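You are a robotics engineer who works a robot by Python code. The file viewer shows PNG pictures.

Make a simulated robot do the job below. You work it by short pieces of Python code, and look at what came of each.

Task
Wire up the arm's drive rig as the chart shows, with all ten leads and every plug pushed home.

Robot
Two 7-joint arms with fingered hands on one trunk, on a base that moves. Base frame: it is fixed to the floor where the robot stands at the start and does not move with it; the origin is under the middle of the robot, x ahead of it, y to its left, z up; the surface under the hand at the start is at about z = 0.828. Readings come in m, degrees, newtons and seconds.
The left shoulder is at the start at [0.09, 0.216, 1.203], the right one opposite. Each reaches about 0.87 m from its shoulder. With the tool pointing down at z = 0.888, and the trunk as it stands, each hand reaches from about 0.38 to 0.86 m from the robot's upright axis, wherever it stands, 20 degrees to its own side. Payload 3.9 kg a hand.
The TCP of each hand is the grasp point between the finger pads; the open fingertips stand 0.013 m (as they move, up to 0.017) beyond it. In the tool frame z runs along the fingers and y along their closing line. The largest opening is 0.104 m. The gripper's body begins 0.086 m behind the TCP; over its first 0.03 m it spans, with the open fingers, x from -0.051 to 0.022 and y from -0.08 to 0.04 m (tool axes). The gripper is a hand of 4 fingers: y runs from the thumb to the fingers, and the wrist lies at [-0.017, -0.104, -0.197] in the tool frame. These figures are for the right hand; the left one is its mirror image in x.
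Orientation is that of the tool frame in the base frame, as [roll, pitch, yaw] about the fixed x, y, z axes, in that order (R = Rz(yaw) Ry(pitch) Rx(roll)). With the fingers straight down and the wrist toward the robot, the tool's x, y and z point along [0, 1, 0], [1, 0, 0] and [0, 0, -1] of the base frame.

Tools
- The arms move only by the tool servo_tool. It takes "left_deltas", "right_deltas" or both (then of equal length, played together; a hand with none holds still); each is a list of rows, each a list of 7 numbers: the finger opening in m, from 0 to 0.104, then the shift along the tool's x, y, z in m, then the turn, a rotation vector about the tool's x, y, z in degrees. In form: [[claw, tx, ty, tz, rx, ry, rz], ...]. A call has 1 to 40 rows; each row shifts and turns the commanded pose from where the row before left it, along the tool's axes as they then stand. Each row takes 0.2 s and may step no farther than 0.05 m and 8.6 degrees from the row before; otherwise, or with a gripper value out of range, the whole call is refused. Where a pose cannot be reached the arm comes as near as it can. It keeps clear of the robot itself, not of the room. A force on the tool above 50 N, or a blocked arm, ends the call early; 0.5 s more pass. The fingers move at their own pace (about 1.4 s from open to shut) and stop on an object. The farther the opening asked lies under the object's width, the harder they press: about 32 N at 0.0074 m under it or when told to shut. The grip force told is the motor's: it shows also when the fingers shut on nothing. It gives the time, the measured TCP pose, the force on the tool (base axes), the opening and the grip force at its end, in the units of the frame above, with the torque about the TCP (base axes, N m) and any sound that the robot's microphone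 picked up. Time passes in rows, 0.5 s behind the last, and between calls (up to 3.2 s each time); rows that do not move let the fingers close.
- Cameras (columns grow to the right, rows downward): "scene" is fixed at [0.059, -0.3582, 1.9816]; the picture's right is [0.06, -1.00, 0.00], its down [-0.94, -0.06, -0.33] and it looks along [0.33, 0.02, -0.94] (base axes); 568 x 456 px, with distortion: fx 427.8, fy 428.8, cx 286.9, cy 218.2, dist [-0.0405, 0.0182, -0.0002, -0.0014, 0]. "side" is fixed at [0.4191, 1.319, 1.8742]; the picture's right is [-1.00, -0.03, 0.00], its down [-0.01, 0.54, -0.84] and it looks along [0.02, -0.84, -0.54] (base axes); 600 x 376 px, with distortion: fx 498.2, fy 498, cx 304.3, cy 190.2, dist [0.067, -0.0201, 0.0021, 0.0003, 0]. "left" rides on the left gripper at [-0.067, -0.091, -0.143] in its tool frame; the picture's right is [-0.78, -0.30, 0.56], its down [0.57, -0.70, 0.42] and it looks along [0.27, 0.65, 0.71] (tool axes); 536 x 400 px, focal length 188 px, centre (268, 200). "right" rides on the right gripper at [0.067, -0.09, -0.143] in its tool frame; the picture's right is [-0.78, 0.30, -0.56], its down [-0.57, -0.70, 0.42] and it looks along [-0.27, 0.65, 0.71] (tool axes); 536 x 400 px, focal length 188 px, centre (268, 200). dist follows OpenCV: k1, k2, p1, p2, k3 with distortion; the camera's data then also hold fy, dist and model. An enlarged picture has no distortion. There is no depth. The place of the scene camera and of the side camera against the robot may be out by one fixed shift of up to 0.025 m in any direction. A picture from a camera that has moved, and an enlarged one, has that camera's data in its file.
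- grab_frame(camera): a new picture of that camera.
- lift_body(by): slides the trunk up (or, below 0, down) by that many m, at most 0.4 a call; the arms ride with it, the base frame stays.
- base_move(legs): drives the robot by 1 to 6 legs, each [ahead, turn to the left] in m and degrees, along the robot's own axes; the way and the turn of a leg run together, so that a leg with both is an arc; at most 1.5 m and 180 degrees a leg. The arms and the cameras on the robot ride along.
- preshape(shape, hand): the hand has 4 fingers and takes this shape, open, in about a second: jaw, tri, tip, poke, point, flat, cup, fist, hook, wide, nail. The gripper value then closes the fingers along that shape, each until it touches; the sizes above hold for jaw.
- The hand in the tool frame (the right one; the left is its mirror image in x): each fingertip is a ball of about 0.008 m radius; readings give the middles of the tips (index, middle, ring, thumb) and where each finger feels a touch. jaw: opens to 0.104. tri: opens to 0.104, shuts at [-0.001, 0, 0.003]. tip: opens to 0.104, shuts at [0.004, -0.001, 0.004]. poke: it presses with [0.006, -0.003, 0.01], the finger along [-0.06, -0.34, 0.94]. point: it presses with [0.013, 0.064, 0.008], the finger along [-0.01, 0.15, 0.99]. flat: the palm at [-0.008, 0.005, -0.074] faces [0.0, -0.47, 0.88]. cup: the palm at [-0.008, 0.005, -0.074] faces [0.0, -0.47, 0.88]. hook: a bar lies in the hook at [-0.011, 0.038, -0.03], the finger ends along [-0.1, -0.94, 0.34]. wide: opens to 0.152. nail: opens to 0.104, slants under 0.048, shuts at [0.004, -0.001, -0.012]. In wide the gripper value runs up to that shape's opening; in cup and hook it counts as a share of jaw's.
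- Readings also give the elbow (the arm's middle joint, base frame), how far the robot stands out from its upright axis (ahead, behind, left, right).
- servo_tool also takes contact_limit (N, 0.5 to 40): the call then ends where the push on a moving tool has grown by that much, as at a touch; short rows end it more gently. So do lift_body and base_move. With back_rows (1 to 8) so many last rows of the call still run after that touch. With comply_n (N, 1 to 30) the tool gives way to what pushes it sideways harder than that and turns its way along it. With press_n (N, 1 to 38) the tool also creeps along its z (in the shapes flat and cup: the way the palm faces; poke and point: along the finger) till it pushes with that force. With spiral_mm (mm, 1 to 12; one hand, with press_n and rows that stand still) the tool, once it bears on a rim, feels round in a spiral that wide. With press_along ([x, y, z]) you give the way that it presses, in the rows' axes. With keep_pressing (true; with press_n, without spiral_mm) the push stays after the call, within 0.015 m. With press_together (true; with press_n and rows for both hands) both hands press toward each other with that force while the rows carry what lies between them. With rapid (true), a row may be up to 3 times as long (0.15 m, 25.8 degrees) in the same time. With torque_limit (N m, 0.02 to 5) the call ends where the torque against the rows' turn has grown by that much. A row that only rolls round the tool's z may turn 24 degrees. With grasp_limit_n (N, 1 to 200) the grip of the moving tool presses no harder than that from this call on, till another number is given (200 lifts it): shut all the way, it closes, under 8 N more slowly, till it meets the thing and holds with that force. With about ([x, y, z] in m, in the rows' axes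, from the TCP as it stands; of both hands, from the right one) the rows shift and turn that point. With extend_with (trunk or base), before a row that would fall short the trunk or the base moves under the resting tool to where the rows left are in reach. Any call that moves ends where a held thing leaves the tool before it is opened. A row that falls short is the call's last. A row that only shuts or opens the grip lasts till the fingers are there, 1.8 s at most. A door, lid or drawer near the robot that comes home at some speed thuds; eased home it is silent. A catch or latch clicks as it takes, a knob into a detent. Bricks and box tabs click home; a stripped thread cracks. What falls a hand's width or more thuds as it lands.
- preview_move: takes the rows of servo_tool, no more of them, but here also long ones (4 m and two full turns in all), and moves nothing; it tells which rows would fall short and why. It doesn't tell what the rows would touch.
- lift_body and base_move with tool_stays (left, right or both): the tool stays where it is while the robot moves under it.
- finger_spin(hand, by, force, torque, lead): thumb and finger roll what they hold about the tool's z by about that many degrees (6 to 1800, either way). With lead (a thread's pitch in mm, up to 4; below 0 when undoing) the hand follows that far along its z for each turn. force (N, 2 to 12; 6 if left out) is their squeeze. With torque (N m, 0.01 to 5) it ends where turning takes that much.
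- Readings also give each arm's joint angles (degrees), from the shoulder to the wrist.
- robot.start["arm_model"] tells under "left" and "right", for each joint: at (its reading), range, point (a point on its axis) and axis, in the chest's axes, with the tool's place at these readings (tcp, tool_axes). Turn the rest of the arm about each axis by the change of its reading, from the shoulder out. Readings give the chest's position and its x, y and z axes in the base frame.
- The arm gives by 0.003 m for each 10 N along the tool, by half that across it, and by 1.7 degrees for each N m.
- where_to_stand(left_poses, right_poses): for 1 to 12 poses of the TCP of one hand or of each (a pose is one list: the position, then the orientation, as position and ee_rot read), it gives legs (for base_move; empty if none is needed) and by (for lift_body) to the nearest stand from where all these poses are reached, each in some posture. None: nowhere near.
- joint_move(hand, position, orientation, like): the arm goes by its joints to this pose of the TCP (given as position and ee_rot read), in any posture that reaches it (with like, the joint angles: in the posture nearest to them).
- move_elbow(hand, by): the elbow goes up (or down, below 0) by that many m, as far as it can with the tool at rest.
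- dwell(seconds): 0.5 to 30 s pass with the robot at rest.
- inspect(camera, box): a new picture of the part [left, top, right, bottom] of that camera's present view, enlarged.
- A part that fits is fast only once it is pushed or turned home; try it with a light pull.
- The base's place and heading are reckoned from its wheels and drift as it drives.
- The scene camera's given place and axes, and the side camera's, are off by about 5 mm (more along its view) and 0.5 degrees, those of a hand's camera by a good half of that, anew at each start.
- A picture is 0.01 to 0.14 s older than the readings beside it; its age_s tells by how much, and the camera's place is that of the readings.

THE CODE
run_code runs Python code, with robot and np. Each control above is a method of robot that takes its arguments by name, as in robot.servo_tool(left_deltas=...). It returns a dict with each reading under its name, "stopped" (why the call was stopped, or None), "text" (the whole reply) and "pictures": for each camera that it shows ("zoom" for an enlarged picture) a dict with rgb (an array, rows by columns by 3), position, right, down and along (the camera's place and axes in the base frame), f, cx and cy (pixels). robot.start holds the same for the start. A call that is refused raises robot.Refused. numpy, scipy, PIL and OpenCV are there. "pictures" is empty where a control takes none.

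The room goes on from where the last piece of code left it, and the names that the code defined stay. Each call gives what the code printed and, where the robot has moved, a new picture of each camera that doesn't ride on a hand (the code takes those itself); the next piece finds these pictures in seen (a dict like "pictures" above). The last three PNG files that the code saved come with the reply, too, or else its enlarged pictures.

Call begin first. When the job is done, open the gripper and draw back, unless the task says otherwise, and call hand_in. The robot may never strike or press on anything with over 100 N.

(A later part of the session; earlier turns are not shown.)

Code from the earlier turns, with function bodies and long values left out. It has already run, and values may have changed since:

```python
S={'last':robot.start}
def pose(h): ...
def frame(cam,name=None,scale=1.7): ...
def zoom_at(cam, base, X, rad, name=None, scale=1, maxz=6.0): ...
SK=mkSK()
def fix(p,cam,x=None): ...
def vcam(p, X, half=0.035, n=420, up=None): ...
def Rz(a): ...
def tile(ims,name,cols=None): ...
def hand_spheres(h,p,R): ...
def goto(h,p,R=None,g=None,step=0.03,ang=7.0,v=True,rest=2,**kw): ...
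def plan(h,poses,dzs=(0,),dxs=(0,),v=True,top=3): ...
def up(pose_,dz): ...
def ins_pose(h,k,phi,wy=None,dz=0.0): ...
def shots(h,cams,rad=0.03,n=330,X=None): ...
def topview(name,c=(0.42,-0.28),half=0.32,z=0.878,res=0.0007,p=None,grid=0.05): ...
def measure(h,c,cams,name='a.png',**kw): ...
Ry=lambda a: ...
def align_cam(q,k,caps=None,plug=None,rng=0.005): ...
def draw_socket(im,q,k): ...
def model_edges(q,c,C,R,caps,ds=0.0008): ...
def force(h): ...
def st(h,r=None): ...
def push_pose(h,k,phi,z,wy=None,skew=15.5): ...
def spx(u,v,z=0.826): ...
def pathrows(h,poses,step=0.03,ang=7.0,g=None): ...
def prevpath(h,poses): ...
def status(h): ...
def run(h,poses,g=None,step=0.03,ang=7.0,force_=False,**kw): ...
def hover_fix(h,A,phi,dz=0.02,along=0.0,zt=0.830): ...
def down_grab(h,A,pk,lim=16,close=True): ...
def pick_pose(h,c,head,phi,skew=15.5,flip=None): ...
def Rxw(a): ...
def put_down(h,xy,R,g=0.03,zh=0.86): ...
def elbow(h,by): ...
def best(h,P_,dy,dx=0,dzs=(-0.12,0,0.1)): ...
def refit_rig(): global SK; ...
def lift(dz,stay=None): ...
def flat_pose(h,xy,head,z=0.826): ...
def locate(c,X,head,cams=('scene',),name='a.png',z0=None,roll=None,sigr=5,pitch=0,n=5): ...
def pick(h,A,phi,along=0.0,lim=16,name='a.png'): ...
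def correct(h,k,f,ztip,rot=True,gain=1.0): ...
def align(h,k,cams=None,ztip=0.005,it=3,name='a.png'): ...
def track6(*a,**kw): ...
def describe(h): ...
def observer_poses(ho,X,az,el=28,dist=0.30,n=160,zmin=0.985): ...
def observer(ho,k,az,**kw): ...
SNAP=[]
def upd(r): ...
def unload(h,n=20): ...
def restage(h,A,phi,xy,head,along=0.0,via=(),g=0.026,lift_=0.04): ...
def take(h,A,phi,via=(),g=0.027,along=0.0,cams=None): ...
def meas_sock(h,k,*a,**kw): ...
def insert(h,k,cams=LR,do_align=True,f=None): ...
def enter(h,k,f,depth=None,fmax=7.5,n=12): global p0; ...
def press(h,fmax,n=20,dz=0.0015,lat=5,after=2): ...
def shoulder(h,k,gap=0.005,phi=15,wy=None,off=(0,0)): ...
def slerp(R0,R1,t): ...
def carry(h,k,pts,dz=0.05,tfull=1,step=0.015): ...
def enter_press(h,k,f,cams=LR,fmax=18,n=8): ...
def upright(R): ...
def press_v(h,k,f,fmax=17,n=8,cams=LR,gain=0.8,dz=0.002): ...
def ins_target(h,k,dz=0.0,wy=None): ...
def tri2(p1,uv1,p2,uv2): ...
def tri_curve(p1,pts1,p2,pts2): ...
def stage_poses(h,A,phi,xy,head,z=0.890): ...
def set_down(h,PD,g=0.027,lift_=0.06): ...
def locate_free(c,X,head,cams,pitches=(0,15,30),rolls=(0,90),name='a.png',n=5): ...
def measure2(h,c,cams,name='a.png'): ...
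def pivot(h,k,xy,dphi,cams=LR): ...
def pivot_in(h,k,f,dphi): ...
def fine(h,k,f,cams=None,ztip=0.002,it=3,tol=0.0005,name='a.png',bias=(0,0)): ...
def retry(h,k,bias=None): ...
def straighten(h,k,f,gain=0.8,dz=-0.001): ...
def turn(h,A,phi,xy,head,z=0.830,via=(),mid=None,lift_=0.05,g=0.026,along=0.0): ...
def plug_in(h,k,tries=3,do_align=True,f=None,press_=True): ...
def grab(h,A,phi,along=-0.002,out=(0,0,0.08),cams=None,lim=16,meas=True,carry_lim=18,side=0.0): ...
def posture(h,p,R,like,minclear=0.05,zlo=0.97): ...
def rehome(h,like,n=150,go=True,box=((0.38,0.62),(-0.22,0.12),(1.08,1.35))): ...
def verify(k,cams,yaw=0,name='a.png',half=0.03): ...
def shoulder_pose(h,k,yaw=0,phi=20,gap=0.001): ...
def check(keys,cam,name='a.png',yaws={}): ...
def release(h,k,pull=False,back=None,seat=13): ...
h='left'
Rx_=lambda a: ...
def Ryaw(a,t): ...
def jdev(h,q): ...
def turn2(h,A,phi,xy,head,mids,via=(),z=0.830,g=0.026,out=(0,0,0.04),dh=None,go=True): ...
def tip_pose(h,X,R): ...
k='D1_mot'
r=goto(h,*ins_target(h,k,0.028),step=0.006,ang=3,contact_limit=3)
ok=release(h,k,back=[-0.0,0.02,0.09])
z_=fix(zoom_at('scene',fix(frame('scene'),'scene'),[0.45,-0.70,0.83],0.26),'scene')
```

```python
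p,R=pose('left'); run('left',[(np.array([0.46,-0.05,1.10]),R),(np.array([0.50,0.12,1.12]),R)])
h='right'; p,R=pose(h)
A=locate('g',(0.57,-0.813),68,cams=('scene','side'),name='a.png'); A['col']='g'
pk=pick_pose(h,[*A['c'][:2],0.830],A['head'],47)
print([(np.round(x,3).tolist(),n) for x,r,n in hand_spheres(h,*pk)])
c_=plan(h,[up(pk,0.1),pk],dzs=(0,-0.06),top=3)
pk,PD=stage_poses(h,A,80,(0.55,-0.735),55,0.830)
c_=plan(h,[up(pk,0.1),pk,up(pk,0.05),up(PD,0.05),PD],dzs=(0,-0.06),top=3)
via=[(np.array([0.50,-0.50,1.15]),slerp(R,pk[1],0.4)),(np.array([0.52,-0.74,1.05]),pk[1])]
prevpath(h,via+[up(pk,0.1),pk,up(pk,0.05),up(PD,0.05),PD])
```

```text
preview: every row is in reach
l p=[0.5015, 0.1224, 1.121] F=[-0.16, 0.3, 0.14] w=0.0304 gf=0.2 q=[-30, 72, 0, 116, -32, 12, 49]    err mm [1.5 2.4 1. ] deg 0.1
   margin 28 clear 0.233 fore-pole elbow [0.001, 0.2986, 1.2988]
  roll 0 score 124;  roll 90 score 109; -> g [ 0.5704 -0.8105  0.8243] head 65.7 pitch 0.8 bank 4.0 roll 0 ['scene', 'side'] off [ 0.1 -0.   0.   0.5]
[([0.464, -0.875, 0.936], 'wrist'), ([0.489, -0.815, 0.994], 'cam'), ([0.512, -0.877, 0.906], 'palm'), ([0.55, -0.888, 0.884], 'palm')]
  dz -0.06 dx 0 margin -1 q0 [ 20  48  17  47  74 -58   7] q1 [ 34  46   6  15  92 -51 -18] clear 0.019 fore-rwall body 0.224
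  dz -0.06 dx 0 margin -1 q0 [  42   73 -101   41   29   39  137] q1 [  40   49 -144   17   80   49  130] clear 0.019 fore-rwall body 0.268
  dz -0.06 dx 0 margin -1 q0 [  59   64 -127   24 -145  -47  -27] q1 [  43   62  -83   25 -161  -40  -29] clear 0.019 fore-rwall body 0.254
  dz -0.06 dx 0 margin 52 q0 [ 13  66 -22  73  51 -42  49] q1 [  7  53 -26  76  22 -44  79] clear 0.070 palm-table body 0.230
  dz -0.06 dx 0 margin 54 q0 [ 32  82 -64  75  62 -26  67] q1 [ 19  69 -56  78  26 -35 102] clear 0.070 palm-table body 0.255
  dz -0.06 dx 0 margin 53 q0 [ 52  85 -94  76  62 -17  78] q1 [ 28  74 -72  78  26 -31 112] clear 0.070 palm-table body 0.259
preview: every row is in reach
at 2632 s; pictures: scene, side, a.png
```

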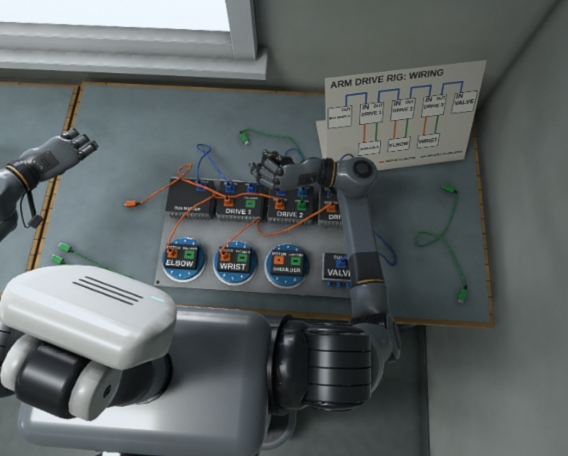

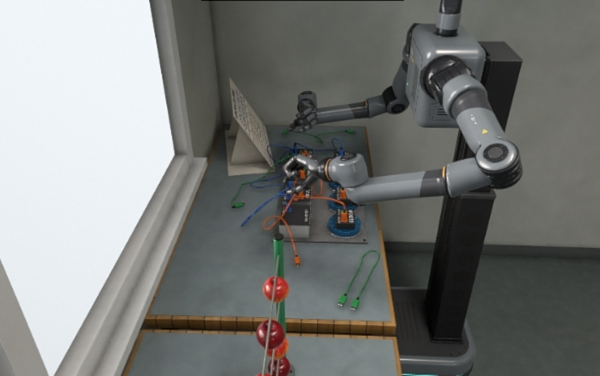

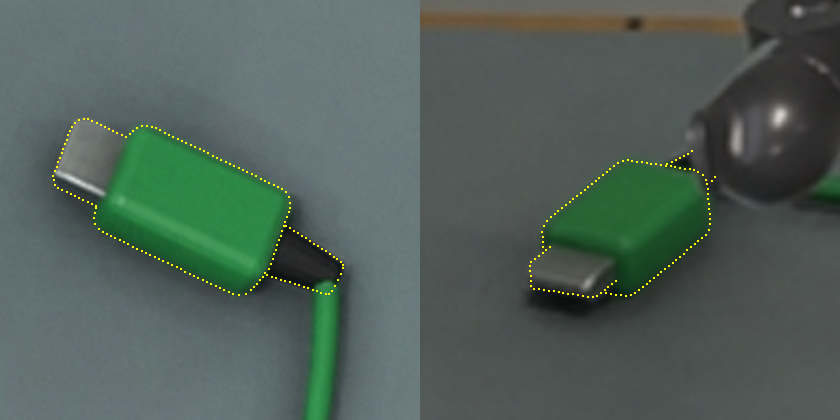

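```python
lift(-0.07)
p,R=pose(h); pk,PD=stage_poses(h,A,80,(0.54,-0.72),50,0.830)
via=[(np.array([0.50,-0.50,1.12]),slerp(R,pk[1],0.4)),(np.array([0.52,-0.74,1.03]),pk[1])]
ok=turn(h,A,80,(0.54,-0.72),50,via=via,g=0.03); print(ok)
tile(shots(h,[h,'side','scene'],rad=0.08,n=400),'a.png')
```

```text
chest z 1.3083 L [0.5012, 0.1215, 1.0499] R [0.4984, -0.2773, 1.0344] None
preview: every row is in reach
preview: every row is in reach
r p=[0.5318, -0.7611, 0.9918] F=[0.4, -0.4, 0.5] w=0.0292 gf=0.1 q=[-66, 134, 10, 89, 27, -4, 136]  ['right hand out of reach, approached as far as the arm can: row 2 (row 2: joint 1 at its end (1 is at the shoulder); short by 0.007 m and 0.0 degrees)']  err mm [-36.1  53.3  89.5] deg 0.4
   margin -1 clear 0.124 palm-rwall elbow [0.1749, -0.6582, 1.4213]
False
at 2641 s; pictures: scene, side, a.png
```

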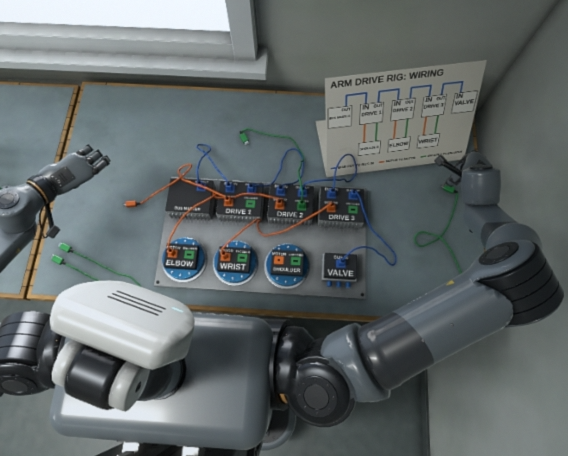

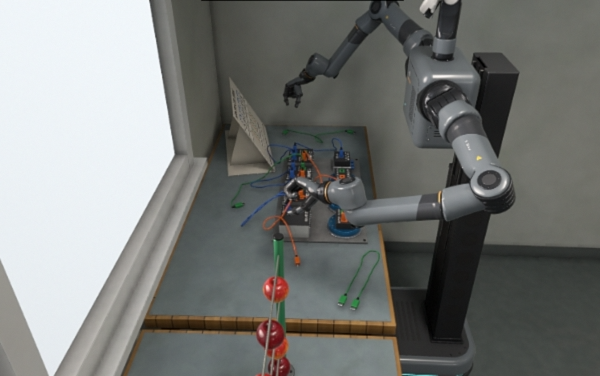

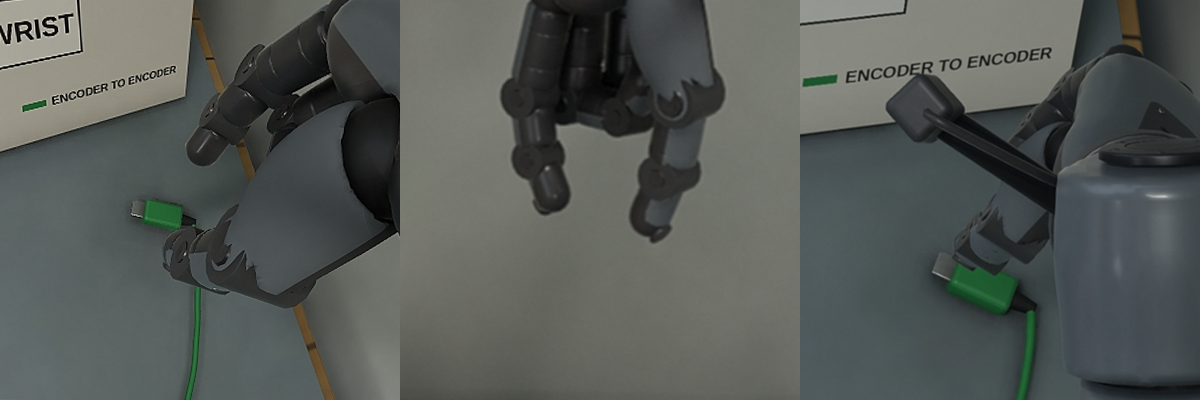

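```python
run(h,[(np.array([0.50,-0.66,1.06]),pose(h)[1])])
ok=False
try: ok=posture(h,[0.52,-0.68,1.05],pk[1],[0,55,-20,100,15,-55,70])
except robot.Refused as e_: print(e_)
print(ok)
if ok:
    ok=turn(h,A,80,(0.54,-0.72),50,via=[up(pk,0.13)],g=0.03); print(ok)
tile(shots(h,[h,'side','scene'],rad=0.08,n=400),'a.png')
```

```text
preview: every row is in reach
r p=[0.4991, -0.6619, 1.0575] F=[-0.36, 0.51, 0.25] w=0.0292 gf=0.1 q=[-24, 136, -17, 120, 39, -19, 127]    err mm [-0.9 -1.9 -2.5] deg 0.1
   margin 11 clear 0.223 palm-rwall elbow [0.131, -0.6384, 1.4879]
[ -8.  72.   1. 115.  43. -67.  69.] e 0.0000 m 29 (np.float64(0.15565143712833956), 'tcp-drives') body 0.221 lo 1.050
r p=[0.52, -0.6806, 1.0501] F=[0.2, -0.3, -0.4] w=0.0289 gf=0.0 q=[-7, 71, 1, 114, 42, -67, 68]    elbow [0.0638, -0.6946, 1.214]
   margin 29 clear 0.189 upper-rwall elbow [0.0638, -0.6946, 1.214]
True
preview: every row is in reach
preview: every row is in reach
r p=[0.569, -0.8152, 0.8999] F=[0.14, -0.29, -0.02] w=0.0289 gf=0.1 q=[12, 58, -15, 68, 45, -44, 44]    err mm [ 1.1 -0.8 -2.4] deg 0.5
   margin 67 clear 0.070 palm-rwall elbow [0.1413, -0.6606, 1.1584]
hand camera sees plug shifted by [ 1.4  1.4 -0. ] score 69
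settled err mm [-0.3  0.4 -0.1]
r p=[0.5698, -0.8139, 0.8325] F=[0.2, 0.4, 0.7] w=0.029 gf=0.0 q=[17, 50, -19, 54, 44, -35, 38] STOP stopped in row 12 (right hand): the force on the tool changed by as much as was asked; the  [' [-, -, -, [-0.0061, -0.0264, 0.0124]]'] err mm [ 0.9 -0.5  5.6] deg 0.2
tips [0.83   0.8301]
[0.0071, 0.0113, 0.0036] [-0.0016, -0.0161, 0.0015]
r p=[0.5705, -0.8125, 0.8825] F=[-0.2, 0.3, -1.1] w=0.0115 gf=7.2 q=[13, 55, -15, 65, 44, -42, 42]   [' [[0.0059, 0.0067, 0.0042], -, -, [0.0018, -0.0111, 0.0032]]'] err mm [2.3 2.3 2.1] deg 0.0
preview: every row is in reach
r p=[0.5369, -0.7238, 0.8641] F=[0.01, 0.19, 0.25] w=0.0121 gf=7.9 q=[1, 48, -13, 86, 15, -57, 77]   [' [[0.0066, 0.0065, 0.0036], -, -, [0.0014, -0.0112, 0.0029]]'] err mm [ 0.3 -0.7  1.2] deg 0.4
   margin 58 clear 0.104 palm-table elbow [0.0964, -0.6315, 1.1095]
r p=[0.5364, -0.7231, 0.8335] F=[0.7, 0.8, 0.6] w=0.0114 gf=11.0 q=[2, 45, -14, 80, 13, -52, 77] STOP stopped in row 9 (right hand): the force on the tool changed by as much as was asked; the   [' [[0.005, 0.0066, 0.0053], -, -, [0.0022, -0.01, 0.0033]]'] err mm [-0.2 -0.  12.6] deg 0.4
True
at 2674 s; pictures: scene, side, a.png
```

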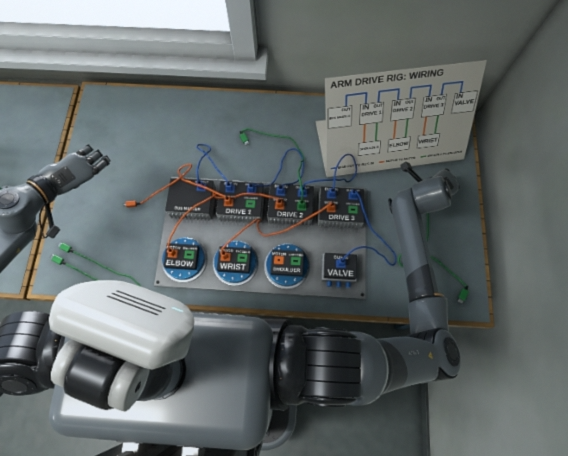

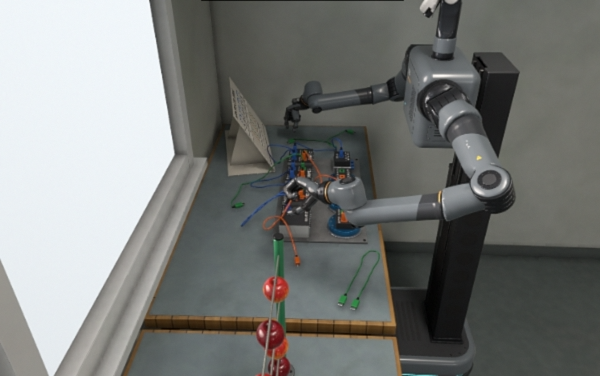

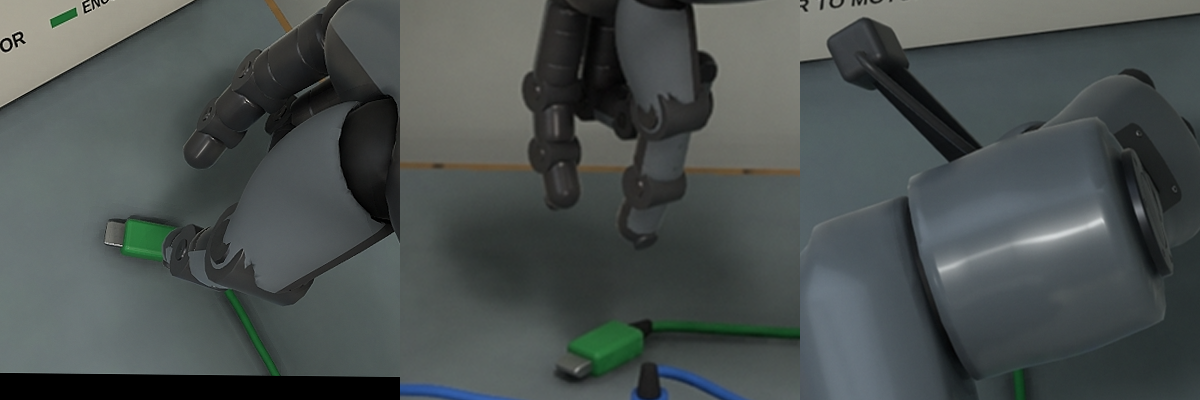

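```python
A=locate('g',(0.54,-0.72),50,cams=('right','side'),name='a.png'); A['col']='g'; k='SH_enc'
pk=pick_pose(h,[*A['c'][:2],0.830],A['head'],47); I=ins_pose(h,k,47)
print([(np.round(x,3).tolist(),n) for x,r,n in hand_spheres(h,*pk)]); print([(np.round(x,3).tolist(),n) for x,r,n in hand_spheres(h,*I)])
c_=plan(h,[up(pk,0.1),pk,up(pk,0.1)],dzs=(0,0.05,0.1),top=3)
c_=plan(h,[up(I,0.1),I],dzs=(0.1,0.15),dxs=(0,-0.12),top=8)
```

```text
roll 0 score 121;  roll 90 score 90; -> g [ 0.5387 -0.7194  0.8247] head 50.9 pitch 0.4 bank -1.3 roll 0 ['right', 'side'] off [-0.5 -1.1  1.   0.2]
[([0.419, -0.755, 0.936], 'wrist'), ([0.459, -0.703, 0.994], 'cam'), ([0.466, -0.769, 0.906], 'palm'), ([0.499, -0.79, 0.884], 'palm')]
[([0.214, -0.441, 0.996], 'wrist'), ([0.156, -0.442, 0.93], 'cam'), ([0.244, -0.396, 0.978], 'palm'), ([0.266, -0.357, 0.972], 'palm')]
  dz 0 dx 0 margin 51 q0 [ -7  80 -27  93  41 -13 106] q1 [ -8  79 -25  93  43 -14 103] clear 0.036 palm-table body 0.261
  dz 0 dx 0 margin 50 q0 [ -3  29  21  93  42 -55  48] q1 [ -4  30  20  93  42 -54  48] clear 0.036 palm-table body 0.149
  dz 0.05 dx 0 margin 58 q0 [ -3  72 -32  85  39 -11 103] q1 [ -4  71 -30  86  41 -12  99] clear 0.036 palm-table body 0.242
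  dz 0.1 dx -0.12 margin 36 q0 [-26  25  -8 108 -97  35  56] q1 [-23  17 -11  89 -82  34  29] clear 0.064 palm-motors body 0.090
  dz 0.1 dx -0.12 margin 34 q0 [-17  53 -30 110 -64   9  45] q1 [-19  30 -24  90 -61  21  22] clear 0.064 palm-motors body 0.142
  dz 0.15 dx -0.12 margin 44 q0 [-20  39 -25 100 -66  17  35] q1 [-18  21 -20  78 -60  27  11] clear 0.064 palm-motors body 0.108
  dz 0.15 dx -0.12 margin 43 q0 [ 35  72 -91 101 -99 -27 112] q1 [  33   57  -95   79 -108  -34  121] clear 0.064 palm-motors body 0.178
  dz 0.1 dx -0.12 margin 34 q0 [ 42  80 -96 110 -92 -27 108] q1 [  37   64  -97   91 -101  -33  115] clear 0.064 palm-motors body 0.167
  dz 0.15 dx 0 margin 31 q0 [  27   78 -100  113  -96  -40   98] q1 [  22   62  -99   90 -103  -44  107] clear 0.064 palm-motors body 0.131
  dz 0.15 dx -0.12 margin 29 q0 [-17  49 -38 115  23  -5 -47] q1 [ -9  42 -47  94  26   8 -52] clear 0.064 palm-motors body 0.155
  dz 0.15 dx -0.12 margin 25 q0 [ -26   23  -15  119   60  -33 -101] q1 [ -18   27  -21  100   84  -23 -124] clear 0.064 palm-motors body 0.112
at 2674 s; pictures: a.png
```

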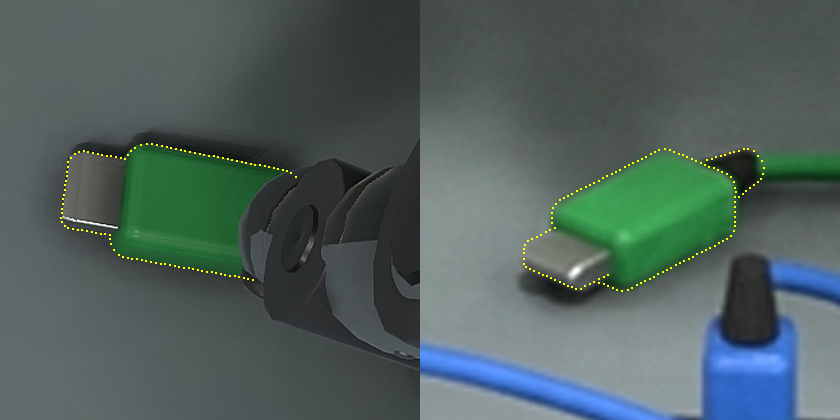

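```python
ok=run(h,[up(pk,0.07)],g=0.03)
if ok: ok=grab(h,A,47,along=-0.001,out=(-0.01,0.0,0.09),cams=('right','side','scene')); print(ok)
print(S['last']['right_fingertips'])
```

```text
preview: every row is in reach
r p=[0.5372, -0.7247, 0.9002] F=[0.36, -0.14, -0.24] w=0.0262 gf=0.0 q=[-9, 48, 1, 89, 50, -35, 63]    err mm [ 2.5 -1.5  0.2] deg 0.4
   margin 55 clear 0.106 palm-table elbow [0.0467, -0.6403, 1.1169]
hand camera sees plug shifted by [ 1.   0.7 -0. ] score 54
settled err mm [ 0.3 -0.5 -0.2]
r p=[0.5353, -0.7215, 0.8298] F=[-0.6, 0.0, 0.8] w=0.0308 gf=0.0 q=[-4, 44, -3, 77, 52, -28, 55] STOP stopped in row 13 (right hand): the force on the tool changed by as much as was asked; the  [' [[0.0033, 0.0239, 0.0125], -, -, -]'] err mm [0.5 2.  5.8] deg 0.4
tips [0.8293 0.8317]
[0.0083, 0.0119, 0.0039] [-0.0002, -0.0156, 0.0027]
r p=[0.524, -0.7221, 0.9199] F=[0.4, 0.7, -0.2] w=0.0101 gf=7.4 q=[-12, 49, 5, 94, 49, -38, 64]   [' [[0.0068, 0.0084, 0.0056], -, -, [0.0017, -0.0089, 0.0033]]'] err mm [0.2 0.2 1.1] deg 0.3
phi 49.2 slew -4.2 pinch [0.6 0.8 4.9] | axis [0.568 0.823 0.033] width [-0.823  0.566  0.042] tip [ 0.5418 -0.6992  0.9158]
True
[[0.0083, 0.013, 0.0044], [-0.0105, -0.0022, -0.0572], [-0.0297, -0.0055, -0.0633], [0.0, -0.0152, 0.0027]]
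at 2690 s; pictures: scene, side, a.png
```

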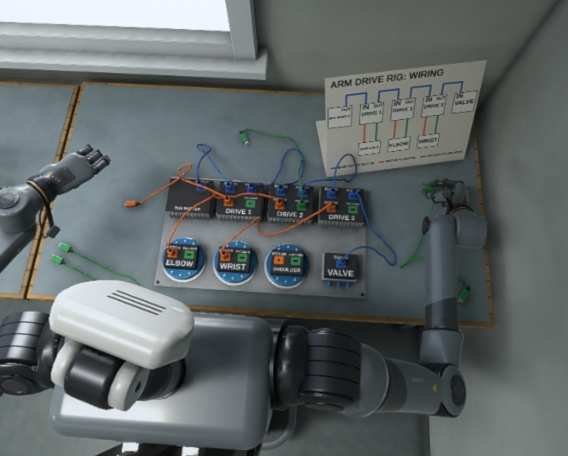

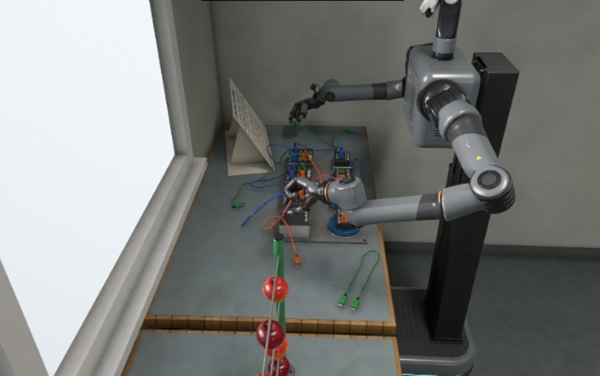

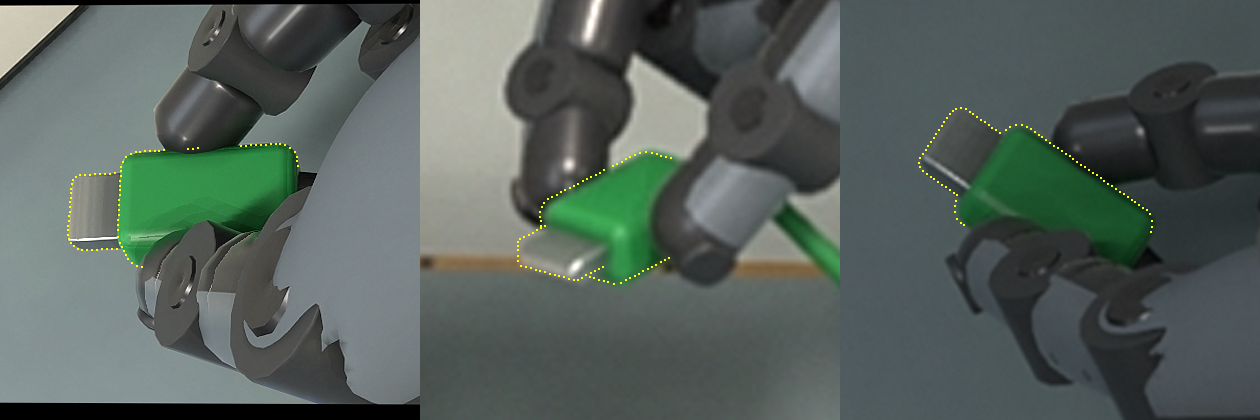

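```python
lift(0.11)
r=upd(robot.base_move(legs=[[-0.12,0]])); print(r['stopped'],S['last']['chest position'],S['last']['chest axes'][0],S['last']['right_position'],S['last']['left_position'])
upd(robot.dwell(seconds=0.5))
ok=observer('left',k,85); print(ok)
def drift(cam,keys):
    for k_ in keys:
        z=zoom_at(cam,fix(frame(cam),cam),SK[k_],0.03)
        if z is None: continue
        q=vcam(fix(z,cam),SK[k_],0.03,440,up=np.array([0,0,1.]) if cam!='scene' else None); a=align_cam(q,k_,None,None,rng=0.008)
        if a is None: continue
        D=(SK[k_]-q['position'])@q['along']; print(cam,k_,np.round(-(a[0][0]*q['right']+a[0][1]*q['down'])*D/q['f']*1000,1),round(a[1],2))
drift('left',['SH_enc','SH_mot','WR_enc','D1_enc']); drift('scene',['SH_enc','D1_enc'])
```

```text
chest z 1.4194 L [0.5025, 0.1222, 1.1605] R [0.5242, -0.7224, 1.0292] None
None [-0.1225, -0.1943, 1.4194] [0.9999, -0.0124, -0.0003] [0.4077, -0.7204, 1.0291] [0.3837, 0.1229, 1.16]
preview: every row is in reach
l p=[0.4722, -0.2355, 1.0189] F=[0.34, -0.11, -0.01] w=0.0305 gf=0.1 q=[25, 28, -51, 72, -34, 24, 34]    err mm [ 0.3 -2.4  0.2] deg 0.3
   margin 52 clear 0.132 cam-motors elbow [0.0974, 0.1333, 1.1935]
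True
left SH_enc [-2.8  0.7 -0.8] 0.34
left SH_mot [-2.8  0.9 -0.8] 0.5
left D1_enc [-1.7  0.3 -1.7] 0.32
scene SH_enc [-0.4 -0.3 -0.1] 0.2
scene D1_enc [0.1 0.4 0.1] 0.19
at 2700 s; pictures: scene, side, 4375_zoom.png, 4377_zoom.png, 4379_zoom.png
```

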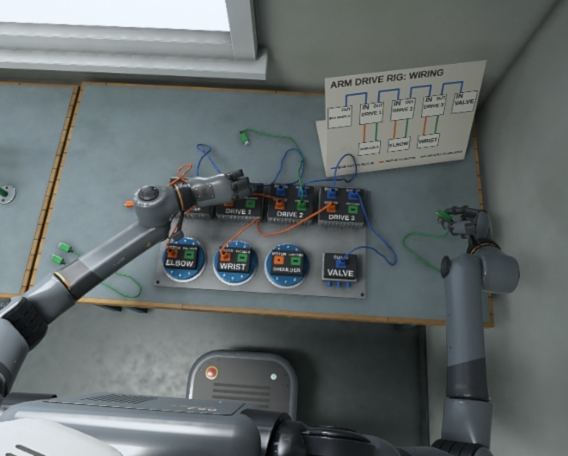

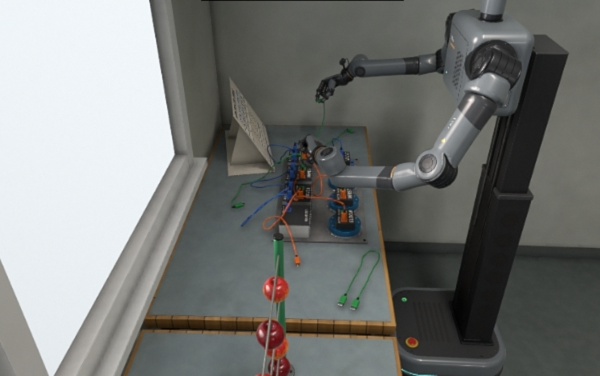

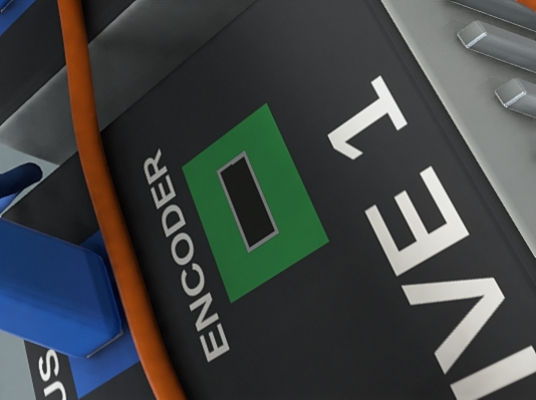

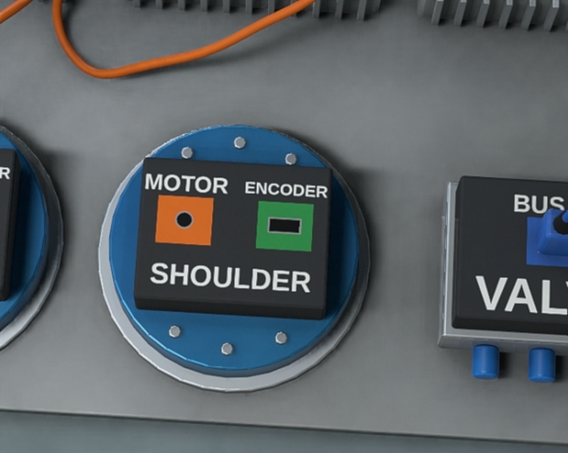

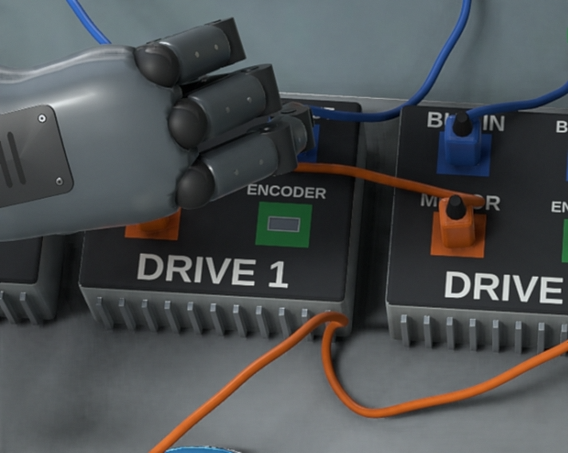

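```python
ok=carry(h,k,[(0.40,-0.60,1.07),(0.36,-0.46,1.07)],dz=0.07,tfull=2,step=0.012); print(ok)
if ok:
    f=measure2(h,'g',('right','left','scene'),'a.png')
    I=ins_target(h,k); print([(np.round(x,3).tolist(),n) for x,r,n in hand_spheres(h,*I)][:2])
z2=zoom_at('scene',fix(frame('scene'),'scene'),[0.35,-0.58,0.86],0.22,'b.png',2)
```

```text
preview: every row is in reach
preview: every row is in reach
r p=[0.3149, -0.3711, 0.967] F=[0.19, 0.46, -0.23] w=0.0109 gf=8.0 q=[-17, 51, -38, 108, -5, 9, -17]   [' [[0.0062, 0.0065, 0.0039], -, -, [0.0001, -0.0099, 0.0027]]'] err mm [-0.7  1.8 -0.8] deg 0.3
   margin 35 clear 0.128 cam-motors elbow [-0.1166, -0.6338, 1.2307]
True
roll 0 score 142
roll 90 score 101
phi 46.9 slew -5.4 pinch [ 0.7 -1.9  5.3] | [[ 0.04  0.03 -1.  ]
 [-0.02 -1.   -0.03]
 [-1.    0.02 -0.04]]
[([0.209, -0.448, 0.988], 'wrist'), ([0.151, -0.443, 0.923], 'cam')]
at 2710 s; pictures: scene, side, a.png, b.png
```

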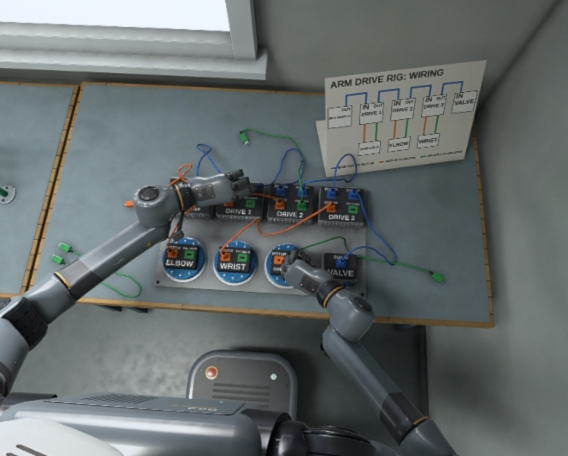

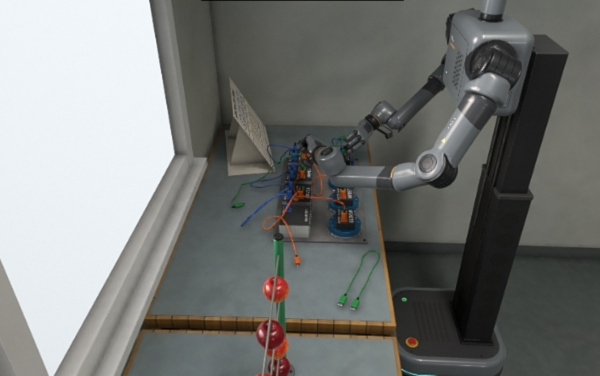

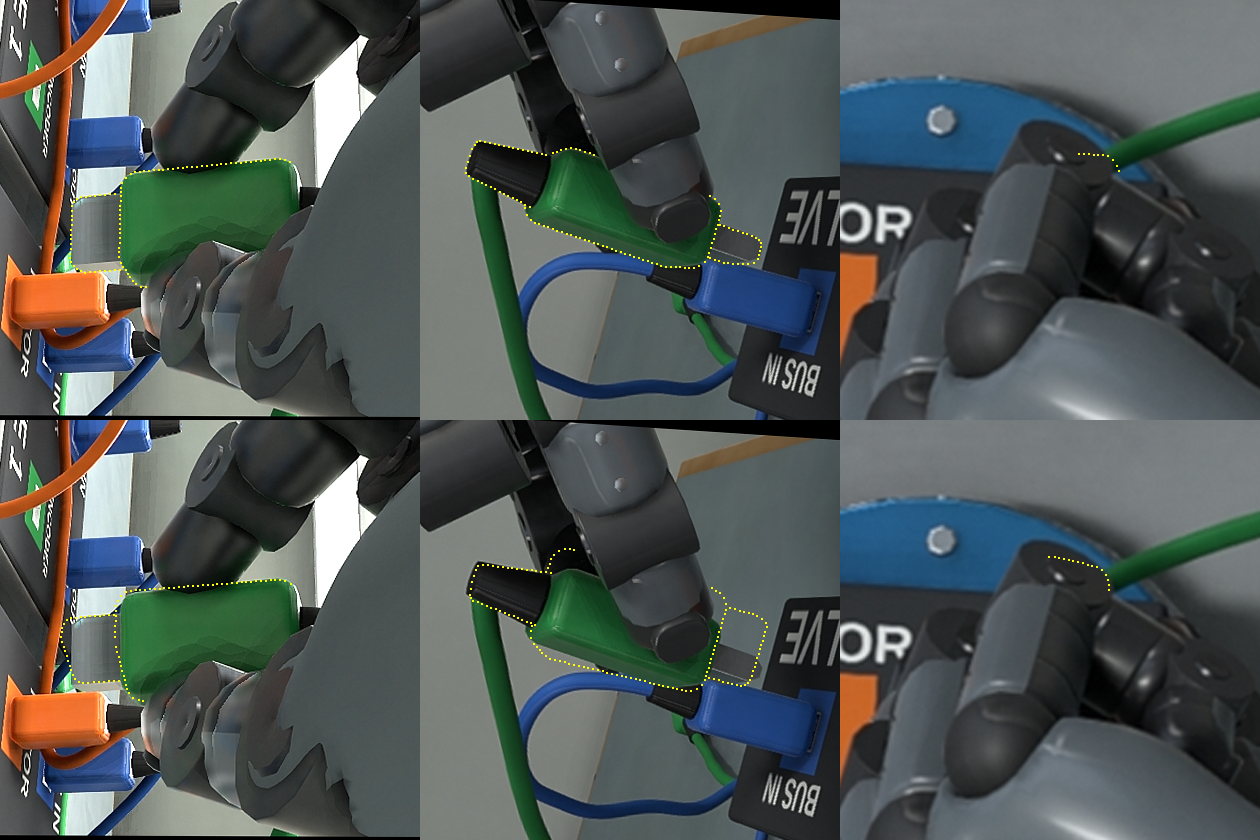

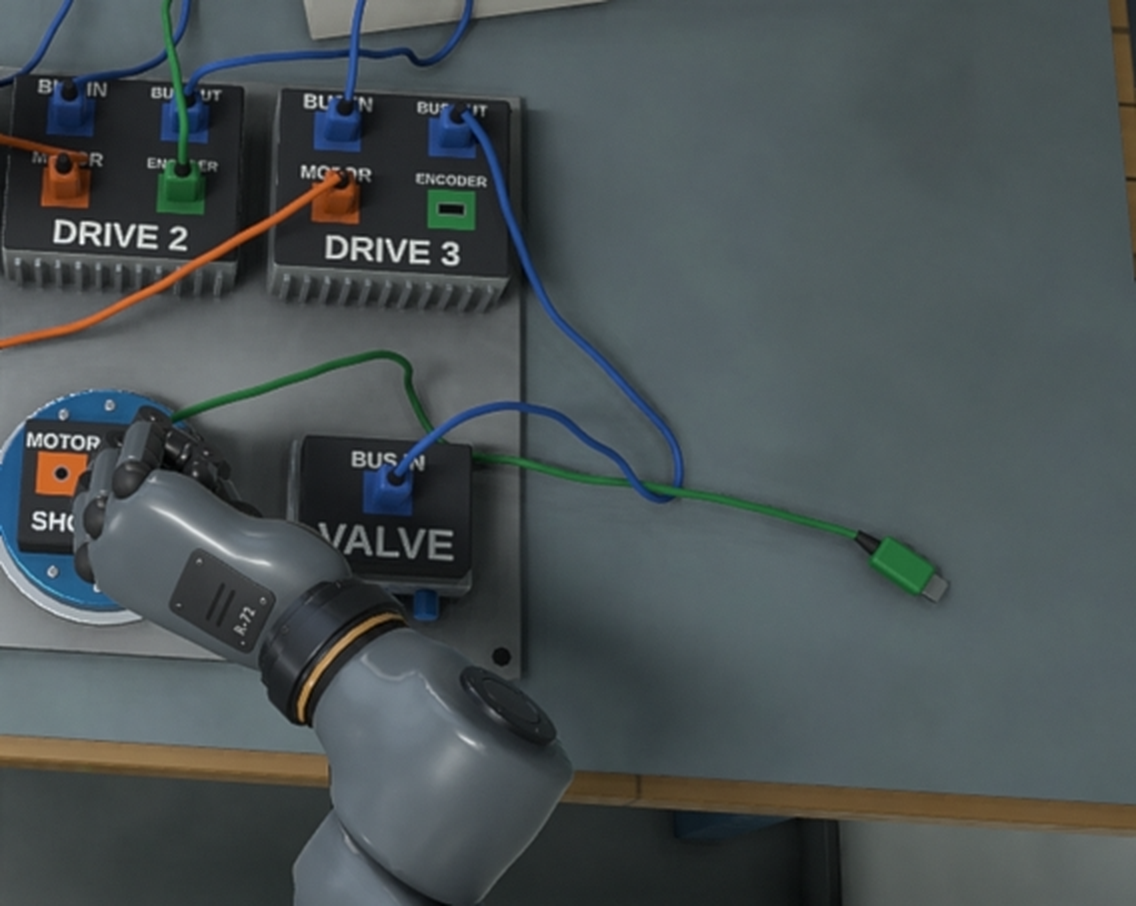

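```python
r=goto(h,*ins_target(h,k,0.028),step=0.006,ang=3,contact_limit=3)
if not r['stopped']: f,sn=plug_in(h,k); print(sn,SNAP[-2:])
```

```text
r p=[0.3161, -0.3722, 0.9257] F=[-0.12, -0.24, -0.2] w=0.0109 gf=7.9 q=[-15, 46, -40, 101, -4, 10, -18]   [' [[0.0063, 0.007, 0.0038], -, -, [0.0003, -0.0108, 0.0033]]'] err mm [ 0.8 -1.9  0.1] deg 0.4
phi 47.0 slew -4.3 pinch [ 0.1 -1.   4.8]  | tip [-2.9  1.4 11.1] tilt [0.1 0.9] yaw err 4.8 gap 20.1 sc 137 
phi 46.9 slew -4.7 pinch [-1.  -2.3  4.3]  | tip [-0.3 -0.2  5.2] tilt [-0.3 -0.5] yaw err 2.2 gap 14.2 sc 136 
phi 46.7 slew -4.6 pinch [ 1.  -2.8  4.1]  | tip [0.8 1.1 1.8] tilt [-0.1 -0.4] yaw err 1.2 gap 10.8 sc 128 
phi 46.8 slew -5.5 pinch [ 0.8 -1.7  3.8]  | tip [-0.3  0.2  2.7] tilt [-0.2 -1.3] yaw err 1.7 gap 11.7 sc 126 
enter 2.3:-0.2(0,0)t-2 -0.6:-0.0(0,-0)t-2 -0.7:2.4(0,-1)t-2 -2.5:2.8(-1,-0)t-3 -2.8:2.9(-0,0)t-3 -4.5:5.2(-1,0)t-2
phi 43.4 slew -8.1 pinch [ 2.3 -1.7  2.9]  | tip [-0.1 -0.1 -2.1] tilt [ 3.4 -4.1] yaw err 2.4 gap 6.8 sc 97 
straighten F [-1.45 -0.11  5.07]
phi 44.7 slew -8.3 pinch [ 2.  -0.9  3. ]  | tip [-0.5 -0.2 -2.9] tilt [-0.5 -0.9] yaw err 4.1 gap 6.1 sc 97 
  d [-0.2 -0.3 -2. ] F [-1.4 -0.4  6.8] phi 43.1 slew -8.5 pinch [ 2.9 -2.2  4.1]  | tip [-0.1 -0.1 -3.6] tilt [ 1.1 -1. ] yaw err 2.4 gap 5.4 sc 94 
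  d [ 0.3 -0.3 -2. ] F [-1.4  0.   9.9] phi 42.2 slew -8.6 pinch [ 2.7 -0.7  2.5]  | tip [-0.4 -0.2 -4.1] tilt [ 2.3 -1.2] yaw err 3.3 gap 4.9 sc 89 
  d [ 0.7 -0.4 -2. ] F [-2.1 -0.7 12. ] phi 43.9 slew -8.9 pinch [ 2.1 -0.8  2.7]  | tip [-0.6 -0.4 -4.9] tilt [ 0.6 -1.4] yaw err 3.6 gap 4.1 sc 84 
   SOUND 2726.0 ['heard: snap']
  d [ 0.2 -0.4 -2. ] F [-1.5 -0.4 10. ] phi 45.2 slew -8.1 pinch [ 2.7 -1.5  2.9]  | tip [-0.7 -0.7 -9.3] tilt [-0.8 -0.4] yaw err 0.5 gap -0.3 sc 69 
True [2613.1, 2726.0]
at 2727 s; pictures: scene, side, a.png, b.png
```

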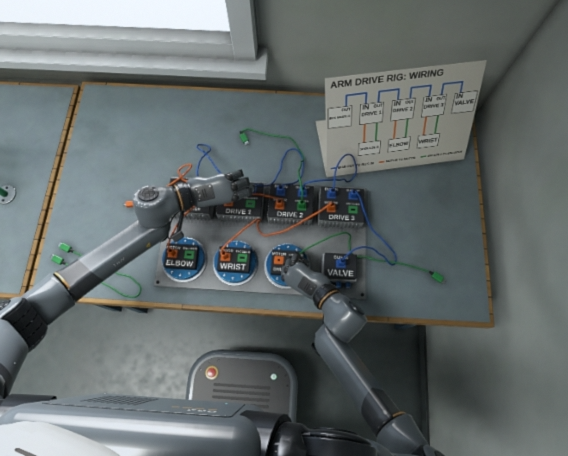

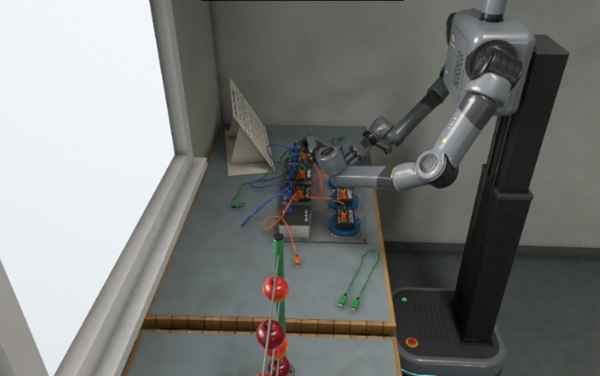

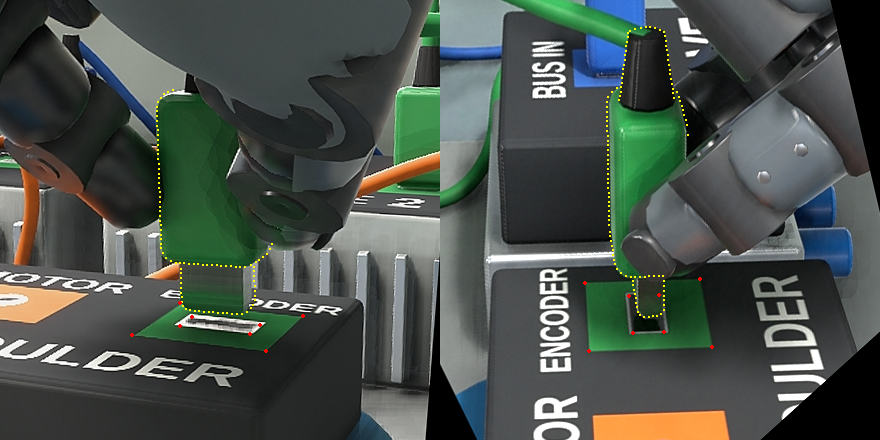

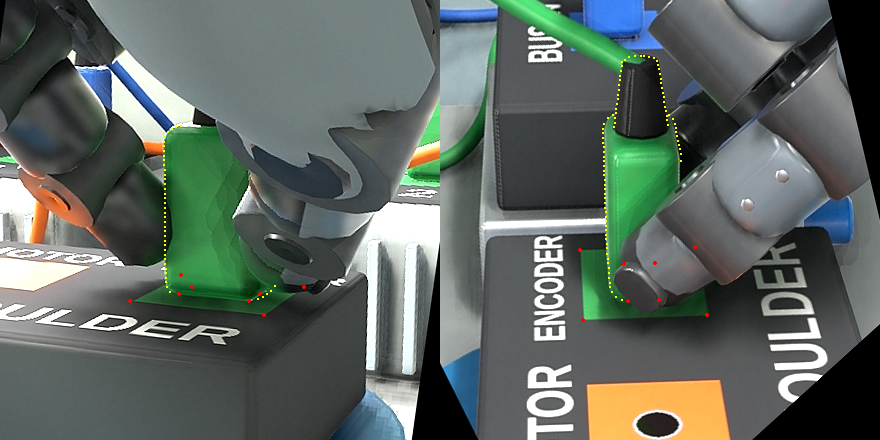

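```python
ok=release(h,k,back=[-0.0,-0.03,0.09]); print(ok)
A=locate('g',(0.305,-0.753),-122,cams=('scene','side'),name='a.png'); A['col']='g'
for xy,hd in (((0.47,-0.70),45),((0.44,-0.72),50)):
    pk,PD=stage_poses(h,A,-85,xy,hd,0.830); dh=(hd-A['head'])%360
    M=[(np.array([0.36,-0.73,0.92]),Rz(np.radians(dh*0.33))@pk[1]),(np.array([0.43,-0.70,0.94]),Rz(np.radians(dh*0.66))@pk[1])]
    print(xy,hd); c_=plan(h,[up(pk,0.1),pk,up(pk,0.05)]+M+[up(PD,0.05),PD],dzs=(-0.1,-0.17),dxs=(0,0.12),top=4)
```

```text
press -0.4:14(-1,-1)
done: 15 None
True
  roll 0 score 140;  roll 90 score 111; -> g [ 0.3072 -0.7595  0.8244] head -123.7 pitch -1.4 bank -2.1 roll 0 ['scene', 'side'] off [ 0.1 -0.   0.1  0.4]
(0.47, -0.7) 45
  dz -0.17 dx 0.12 margin 5 q0 [ -6  -2  42 129  -5 -84   3] q1 [  37   55  -28   44   95 -105 -136] clear 0.077 palm-table body 0.026
  dz -0.1 dx 0 margin -1 q0 [ -9  21  18 106  -2 -72  35] q1 [  60   37  -42    5   88 -100 -150] clear 0.077 palm-table body 0.113
  dz -0.1 dx 0 margin -1 q0 [-20  53   1 108  13 -66  65] q1 [  60   37  -42    5   88 -100 -150] clear 0.077 palm-table body 0.214
  dz -0.1 dx 0 margin -1 q0 [-18  90 -24 110  24 -52 100] q1 [  69   49 -144   29   44   97    2] clear 0.077 palm-table body 0.278
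(0.44, -0.72) 50
  dz -0.17 dx 0.12 margin 5 q0 [-30  23  28 130  10 -78  33] q1 [  33   60  -30   49   98 -105 -140] clear 0.077 palm-table body 0.092
  dz -0.17 dx 0.12 margin 4 q0 [ -4  -4  44 129  -6 -84   0] q1 [  32   59  -29   49   97 -106 -140] clear 0.077 palm-table body 0.022
  dz -0.1 dx 0 margin -1 q0 [ -9  21  18 106  -2 -72  35] q1 [  54   42  -42   16   89 -103 -151] clear 0.077 palm-table body 0.113
  dz -0.1 dx 0 margin -1 q0 [ 27 103 -78 112  22 -44 116] q1 [  65   50 -144   25   39   99   -3] clear 0.077 palm-table body 0.232
at 2740 s; pictures: scene, side, a.png
```

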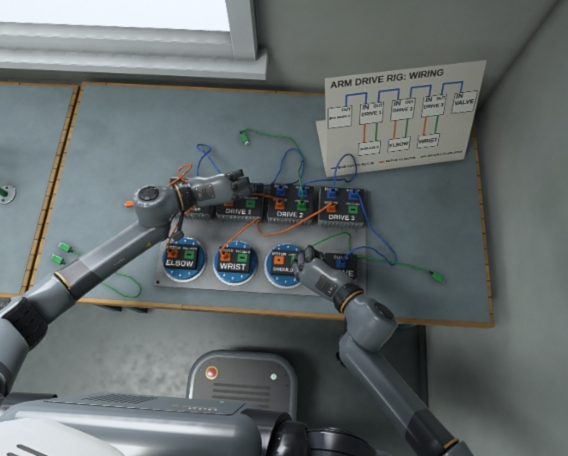

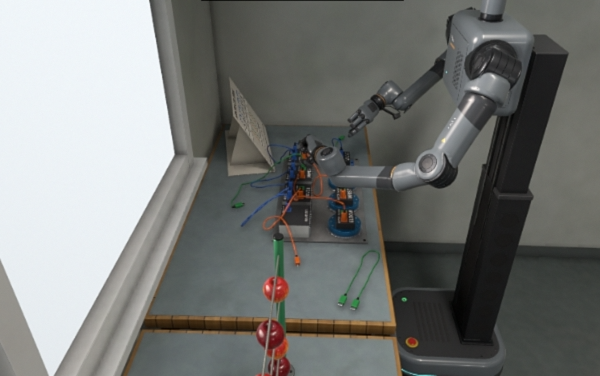

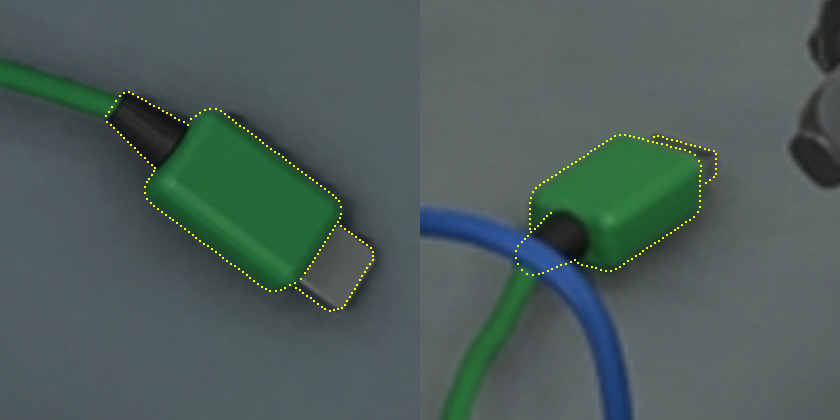

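```python
for xy,hd in (((0.425,-0.725),15),((0.40,-0.735),25)):
    pk,PD=stage_poses(h,A,-85,xy,hd,0.830); dh=(hd-A['head'])%360
    M=[(np.array([0.34,-0.74,0.90]),Rz(np.radians(dh*0.33))@pk[1]),(np.array([0.39,-0.72,0.92]),Rz(np.radians(dh*0.66))@pk[1])]
    print(xy,hd); c_=plan(h,[up(pk,0.1),pk,up(pk,0.05)]+M+[up(PD,0.05),PD],dzs=(-0.1,-0.17),top=2)
    p2=pick_pose(h,[*xy,0.83],hd,47); print([(np.round(x,3).tolist(),n) for x,r,n in hand_spheres(h,*p2)][:2]); c_=plan(h,[up(p2,0.1),p2],dzs=(-0.1,0),top=2)
```

```text
(0.425, -0.725) 15
  dz -0.1 dx 0 margin -1 q0 [ -9  21  18 106  -2 -72  35] q1 [  48   44  -23   15   89  -91 -128] clear 0.077 palm-table body 0.113
  dz -0.1 dx 0 margin -1 q0 [-20  54   1 108  14 -66  66] q1 [  48   44  -23   15   90  -91 -128] clear 0.077 palm-table body 0.216
[([0.308, -0.683, 0.936], 'wrist'), ([0.37, -0.665, 0.994], 'cam')]
  dz 0 dx 0 margin 37 q0 [ -3  21   5  77 -12 -39 113] q1 [  8  14  14  47 -32 -18 122] clear 0.036 palm-table body 0.092
  dz -0.1 dx 0 margin 35 q0 [ -2  15  16  96  -7 -56  95] q1 [  0  12  16  77 -13 -39 100] clear 0.036 palm-table body 0.088
(0.4, -0.735) 25
  dz -0.1 dx 0 margin -1 q0 [ -7  16  21 105  -5 -72  30] q1 [  37   50  -23   34   92  -96 -127] clear 0.064 fore-rwall body 0.098
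  dz -0.1 dx 0 margin -1 q0 [-22  65  -5 109  18 -63  76] q1 [  38   50  -24   33   92  -96 -128] clear 0.077 palm-table body 0.243
[([0.277, -0.714, 0.936], 'wrist'), ([0.336, -0.685, 0.994], 'cam')]
  dz 0 dx 0 margin 44 q0 [ -9  29   3  81   4 -33 101] q1 [  2  21   6  53  -4 -15 100] clear 0.036 palm-table body 0.121
  dz 0 dx 0 margin 37 q0 [  41   79 -107   76  -30  -26 -135] q1 [  30   59  -99   46  -47  -20 -117] clear 0.036 palm-table body 0.236
at 2740 s; pictures: none, as the robot has not moved
```

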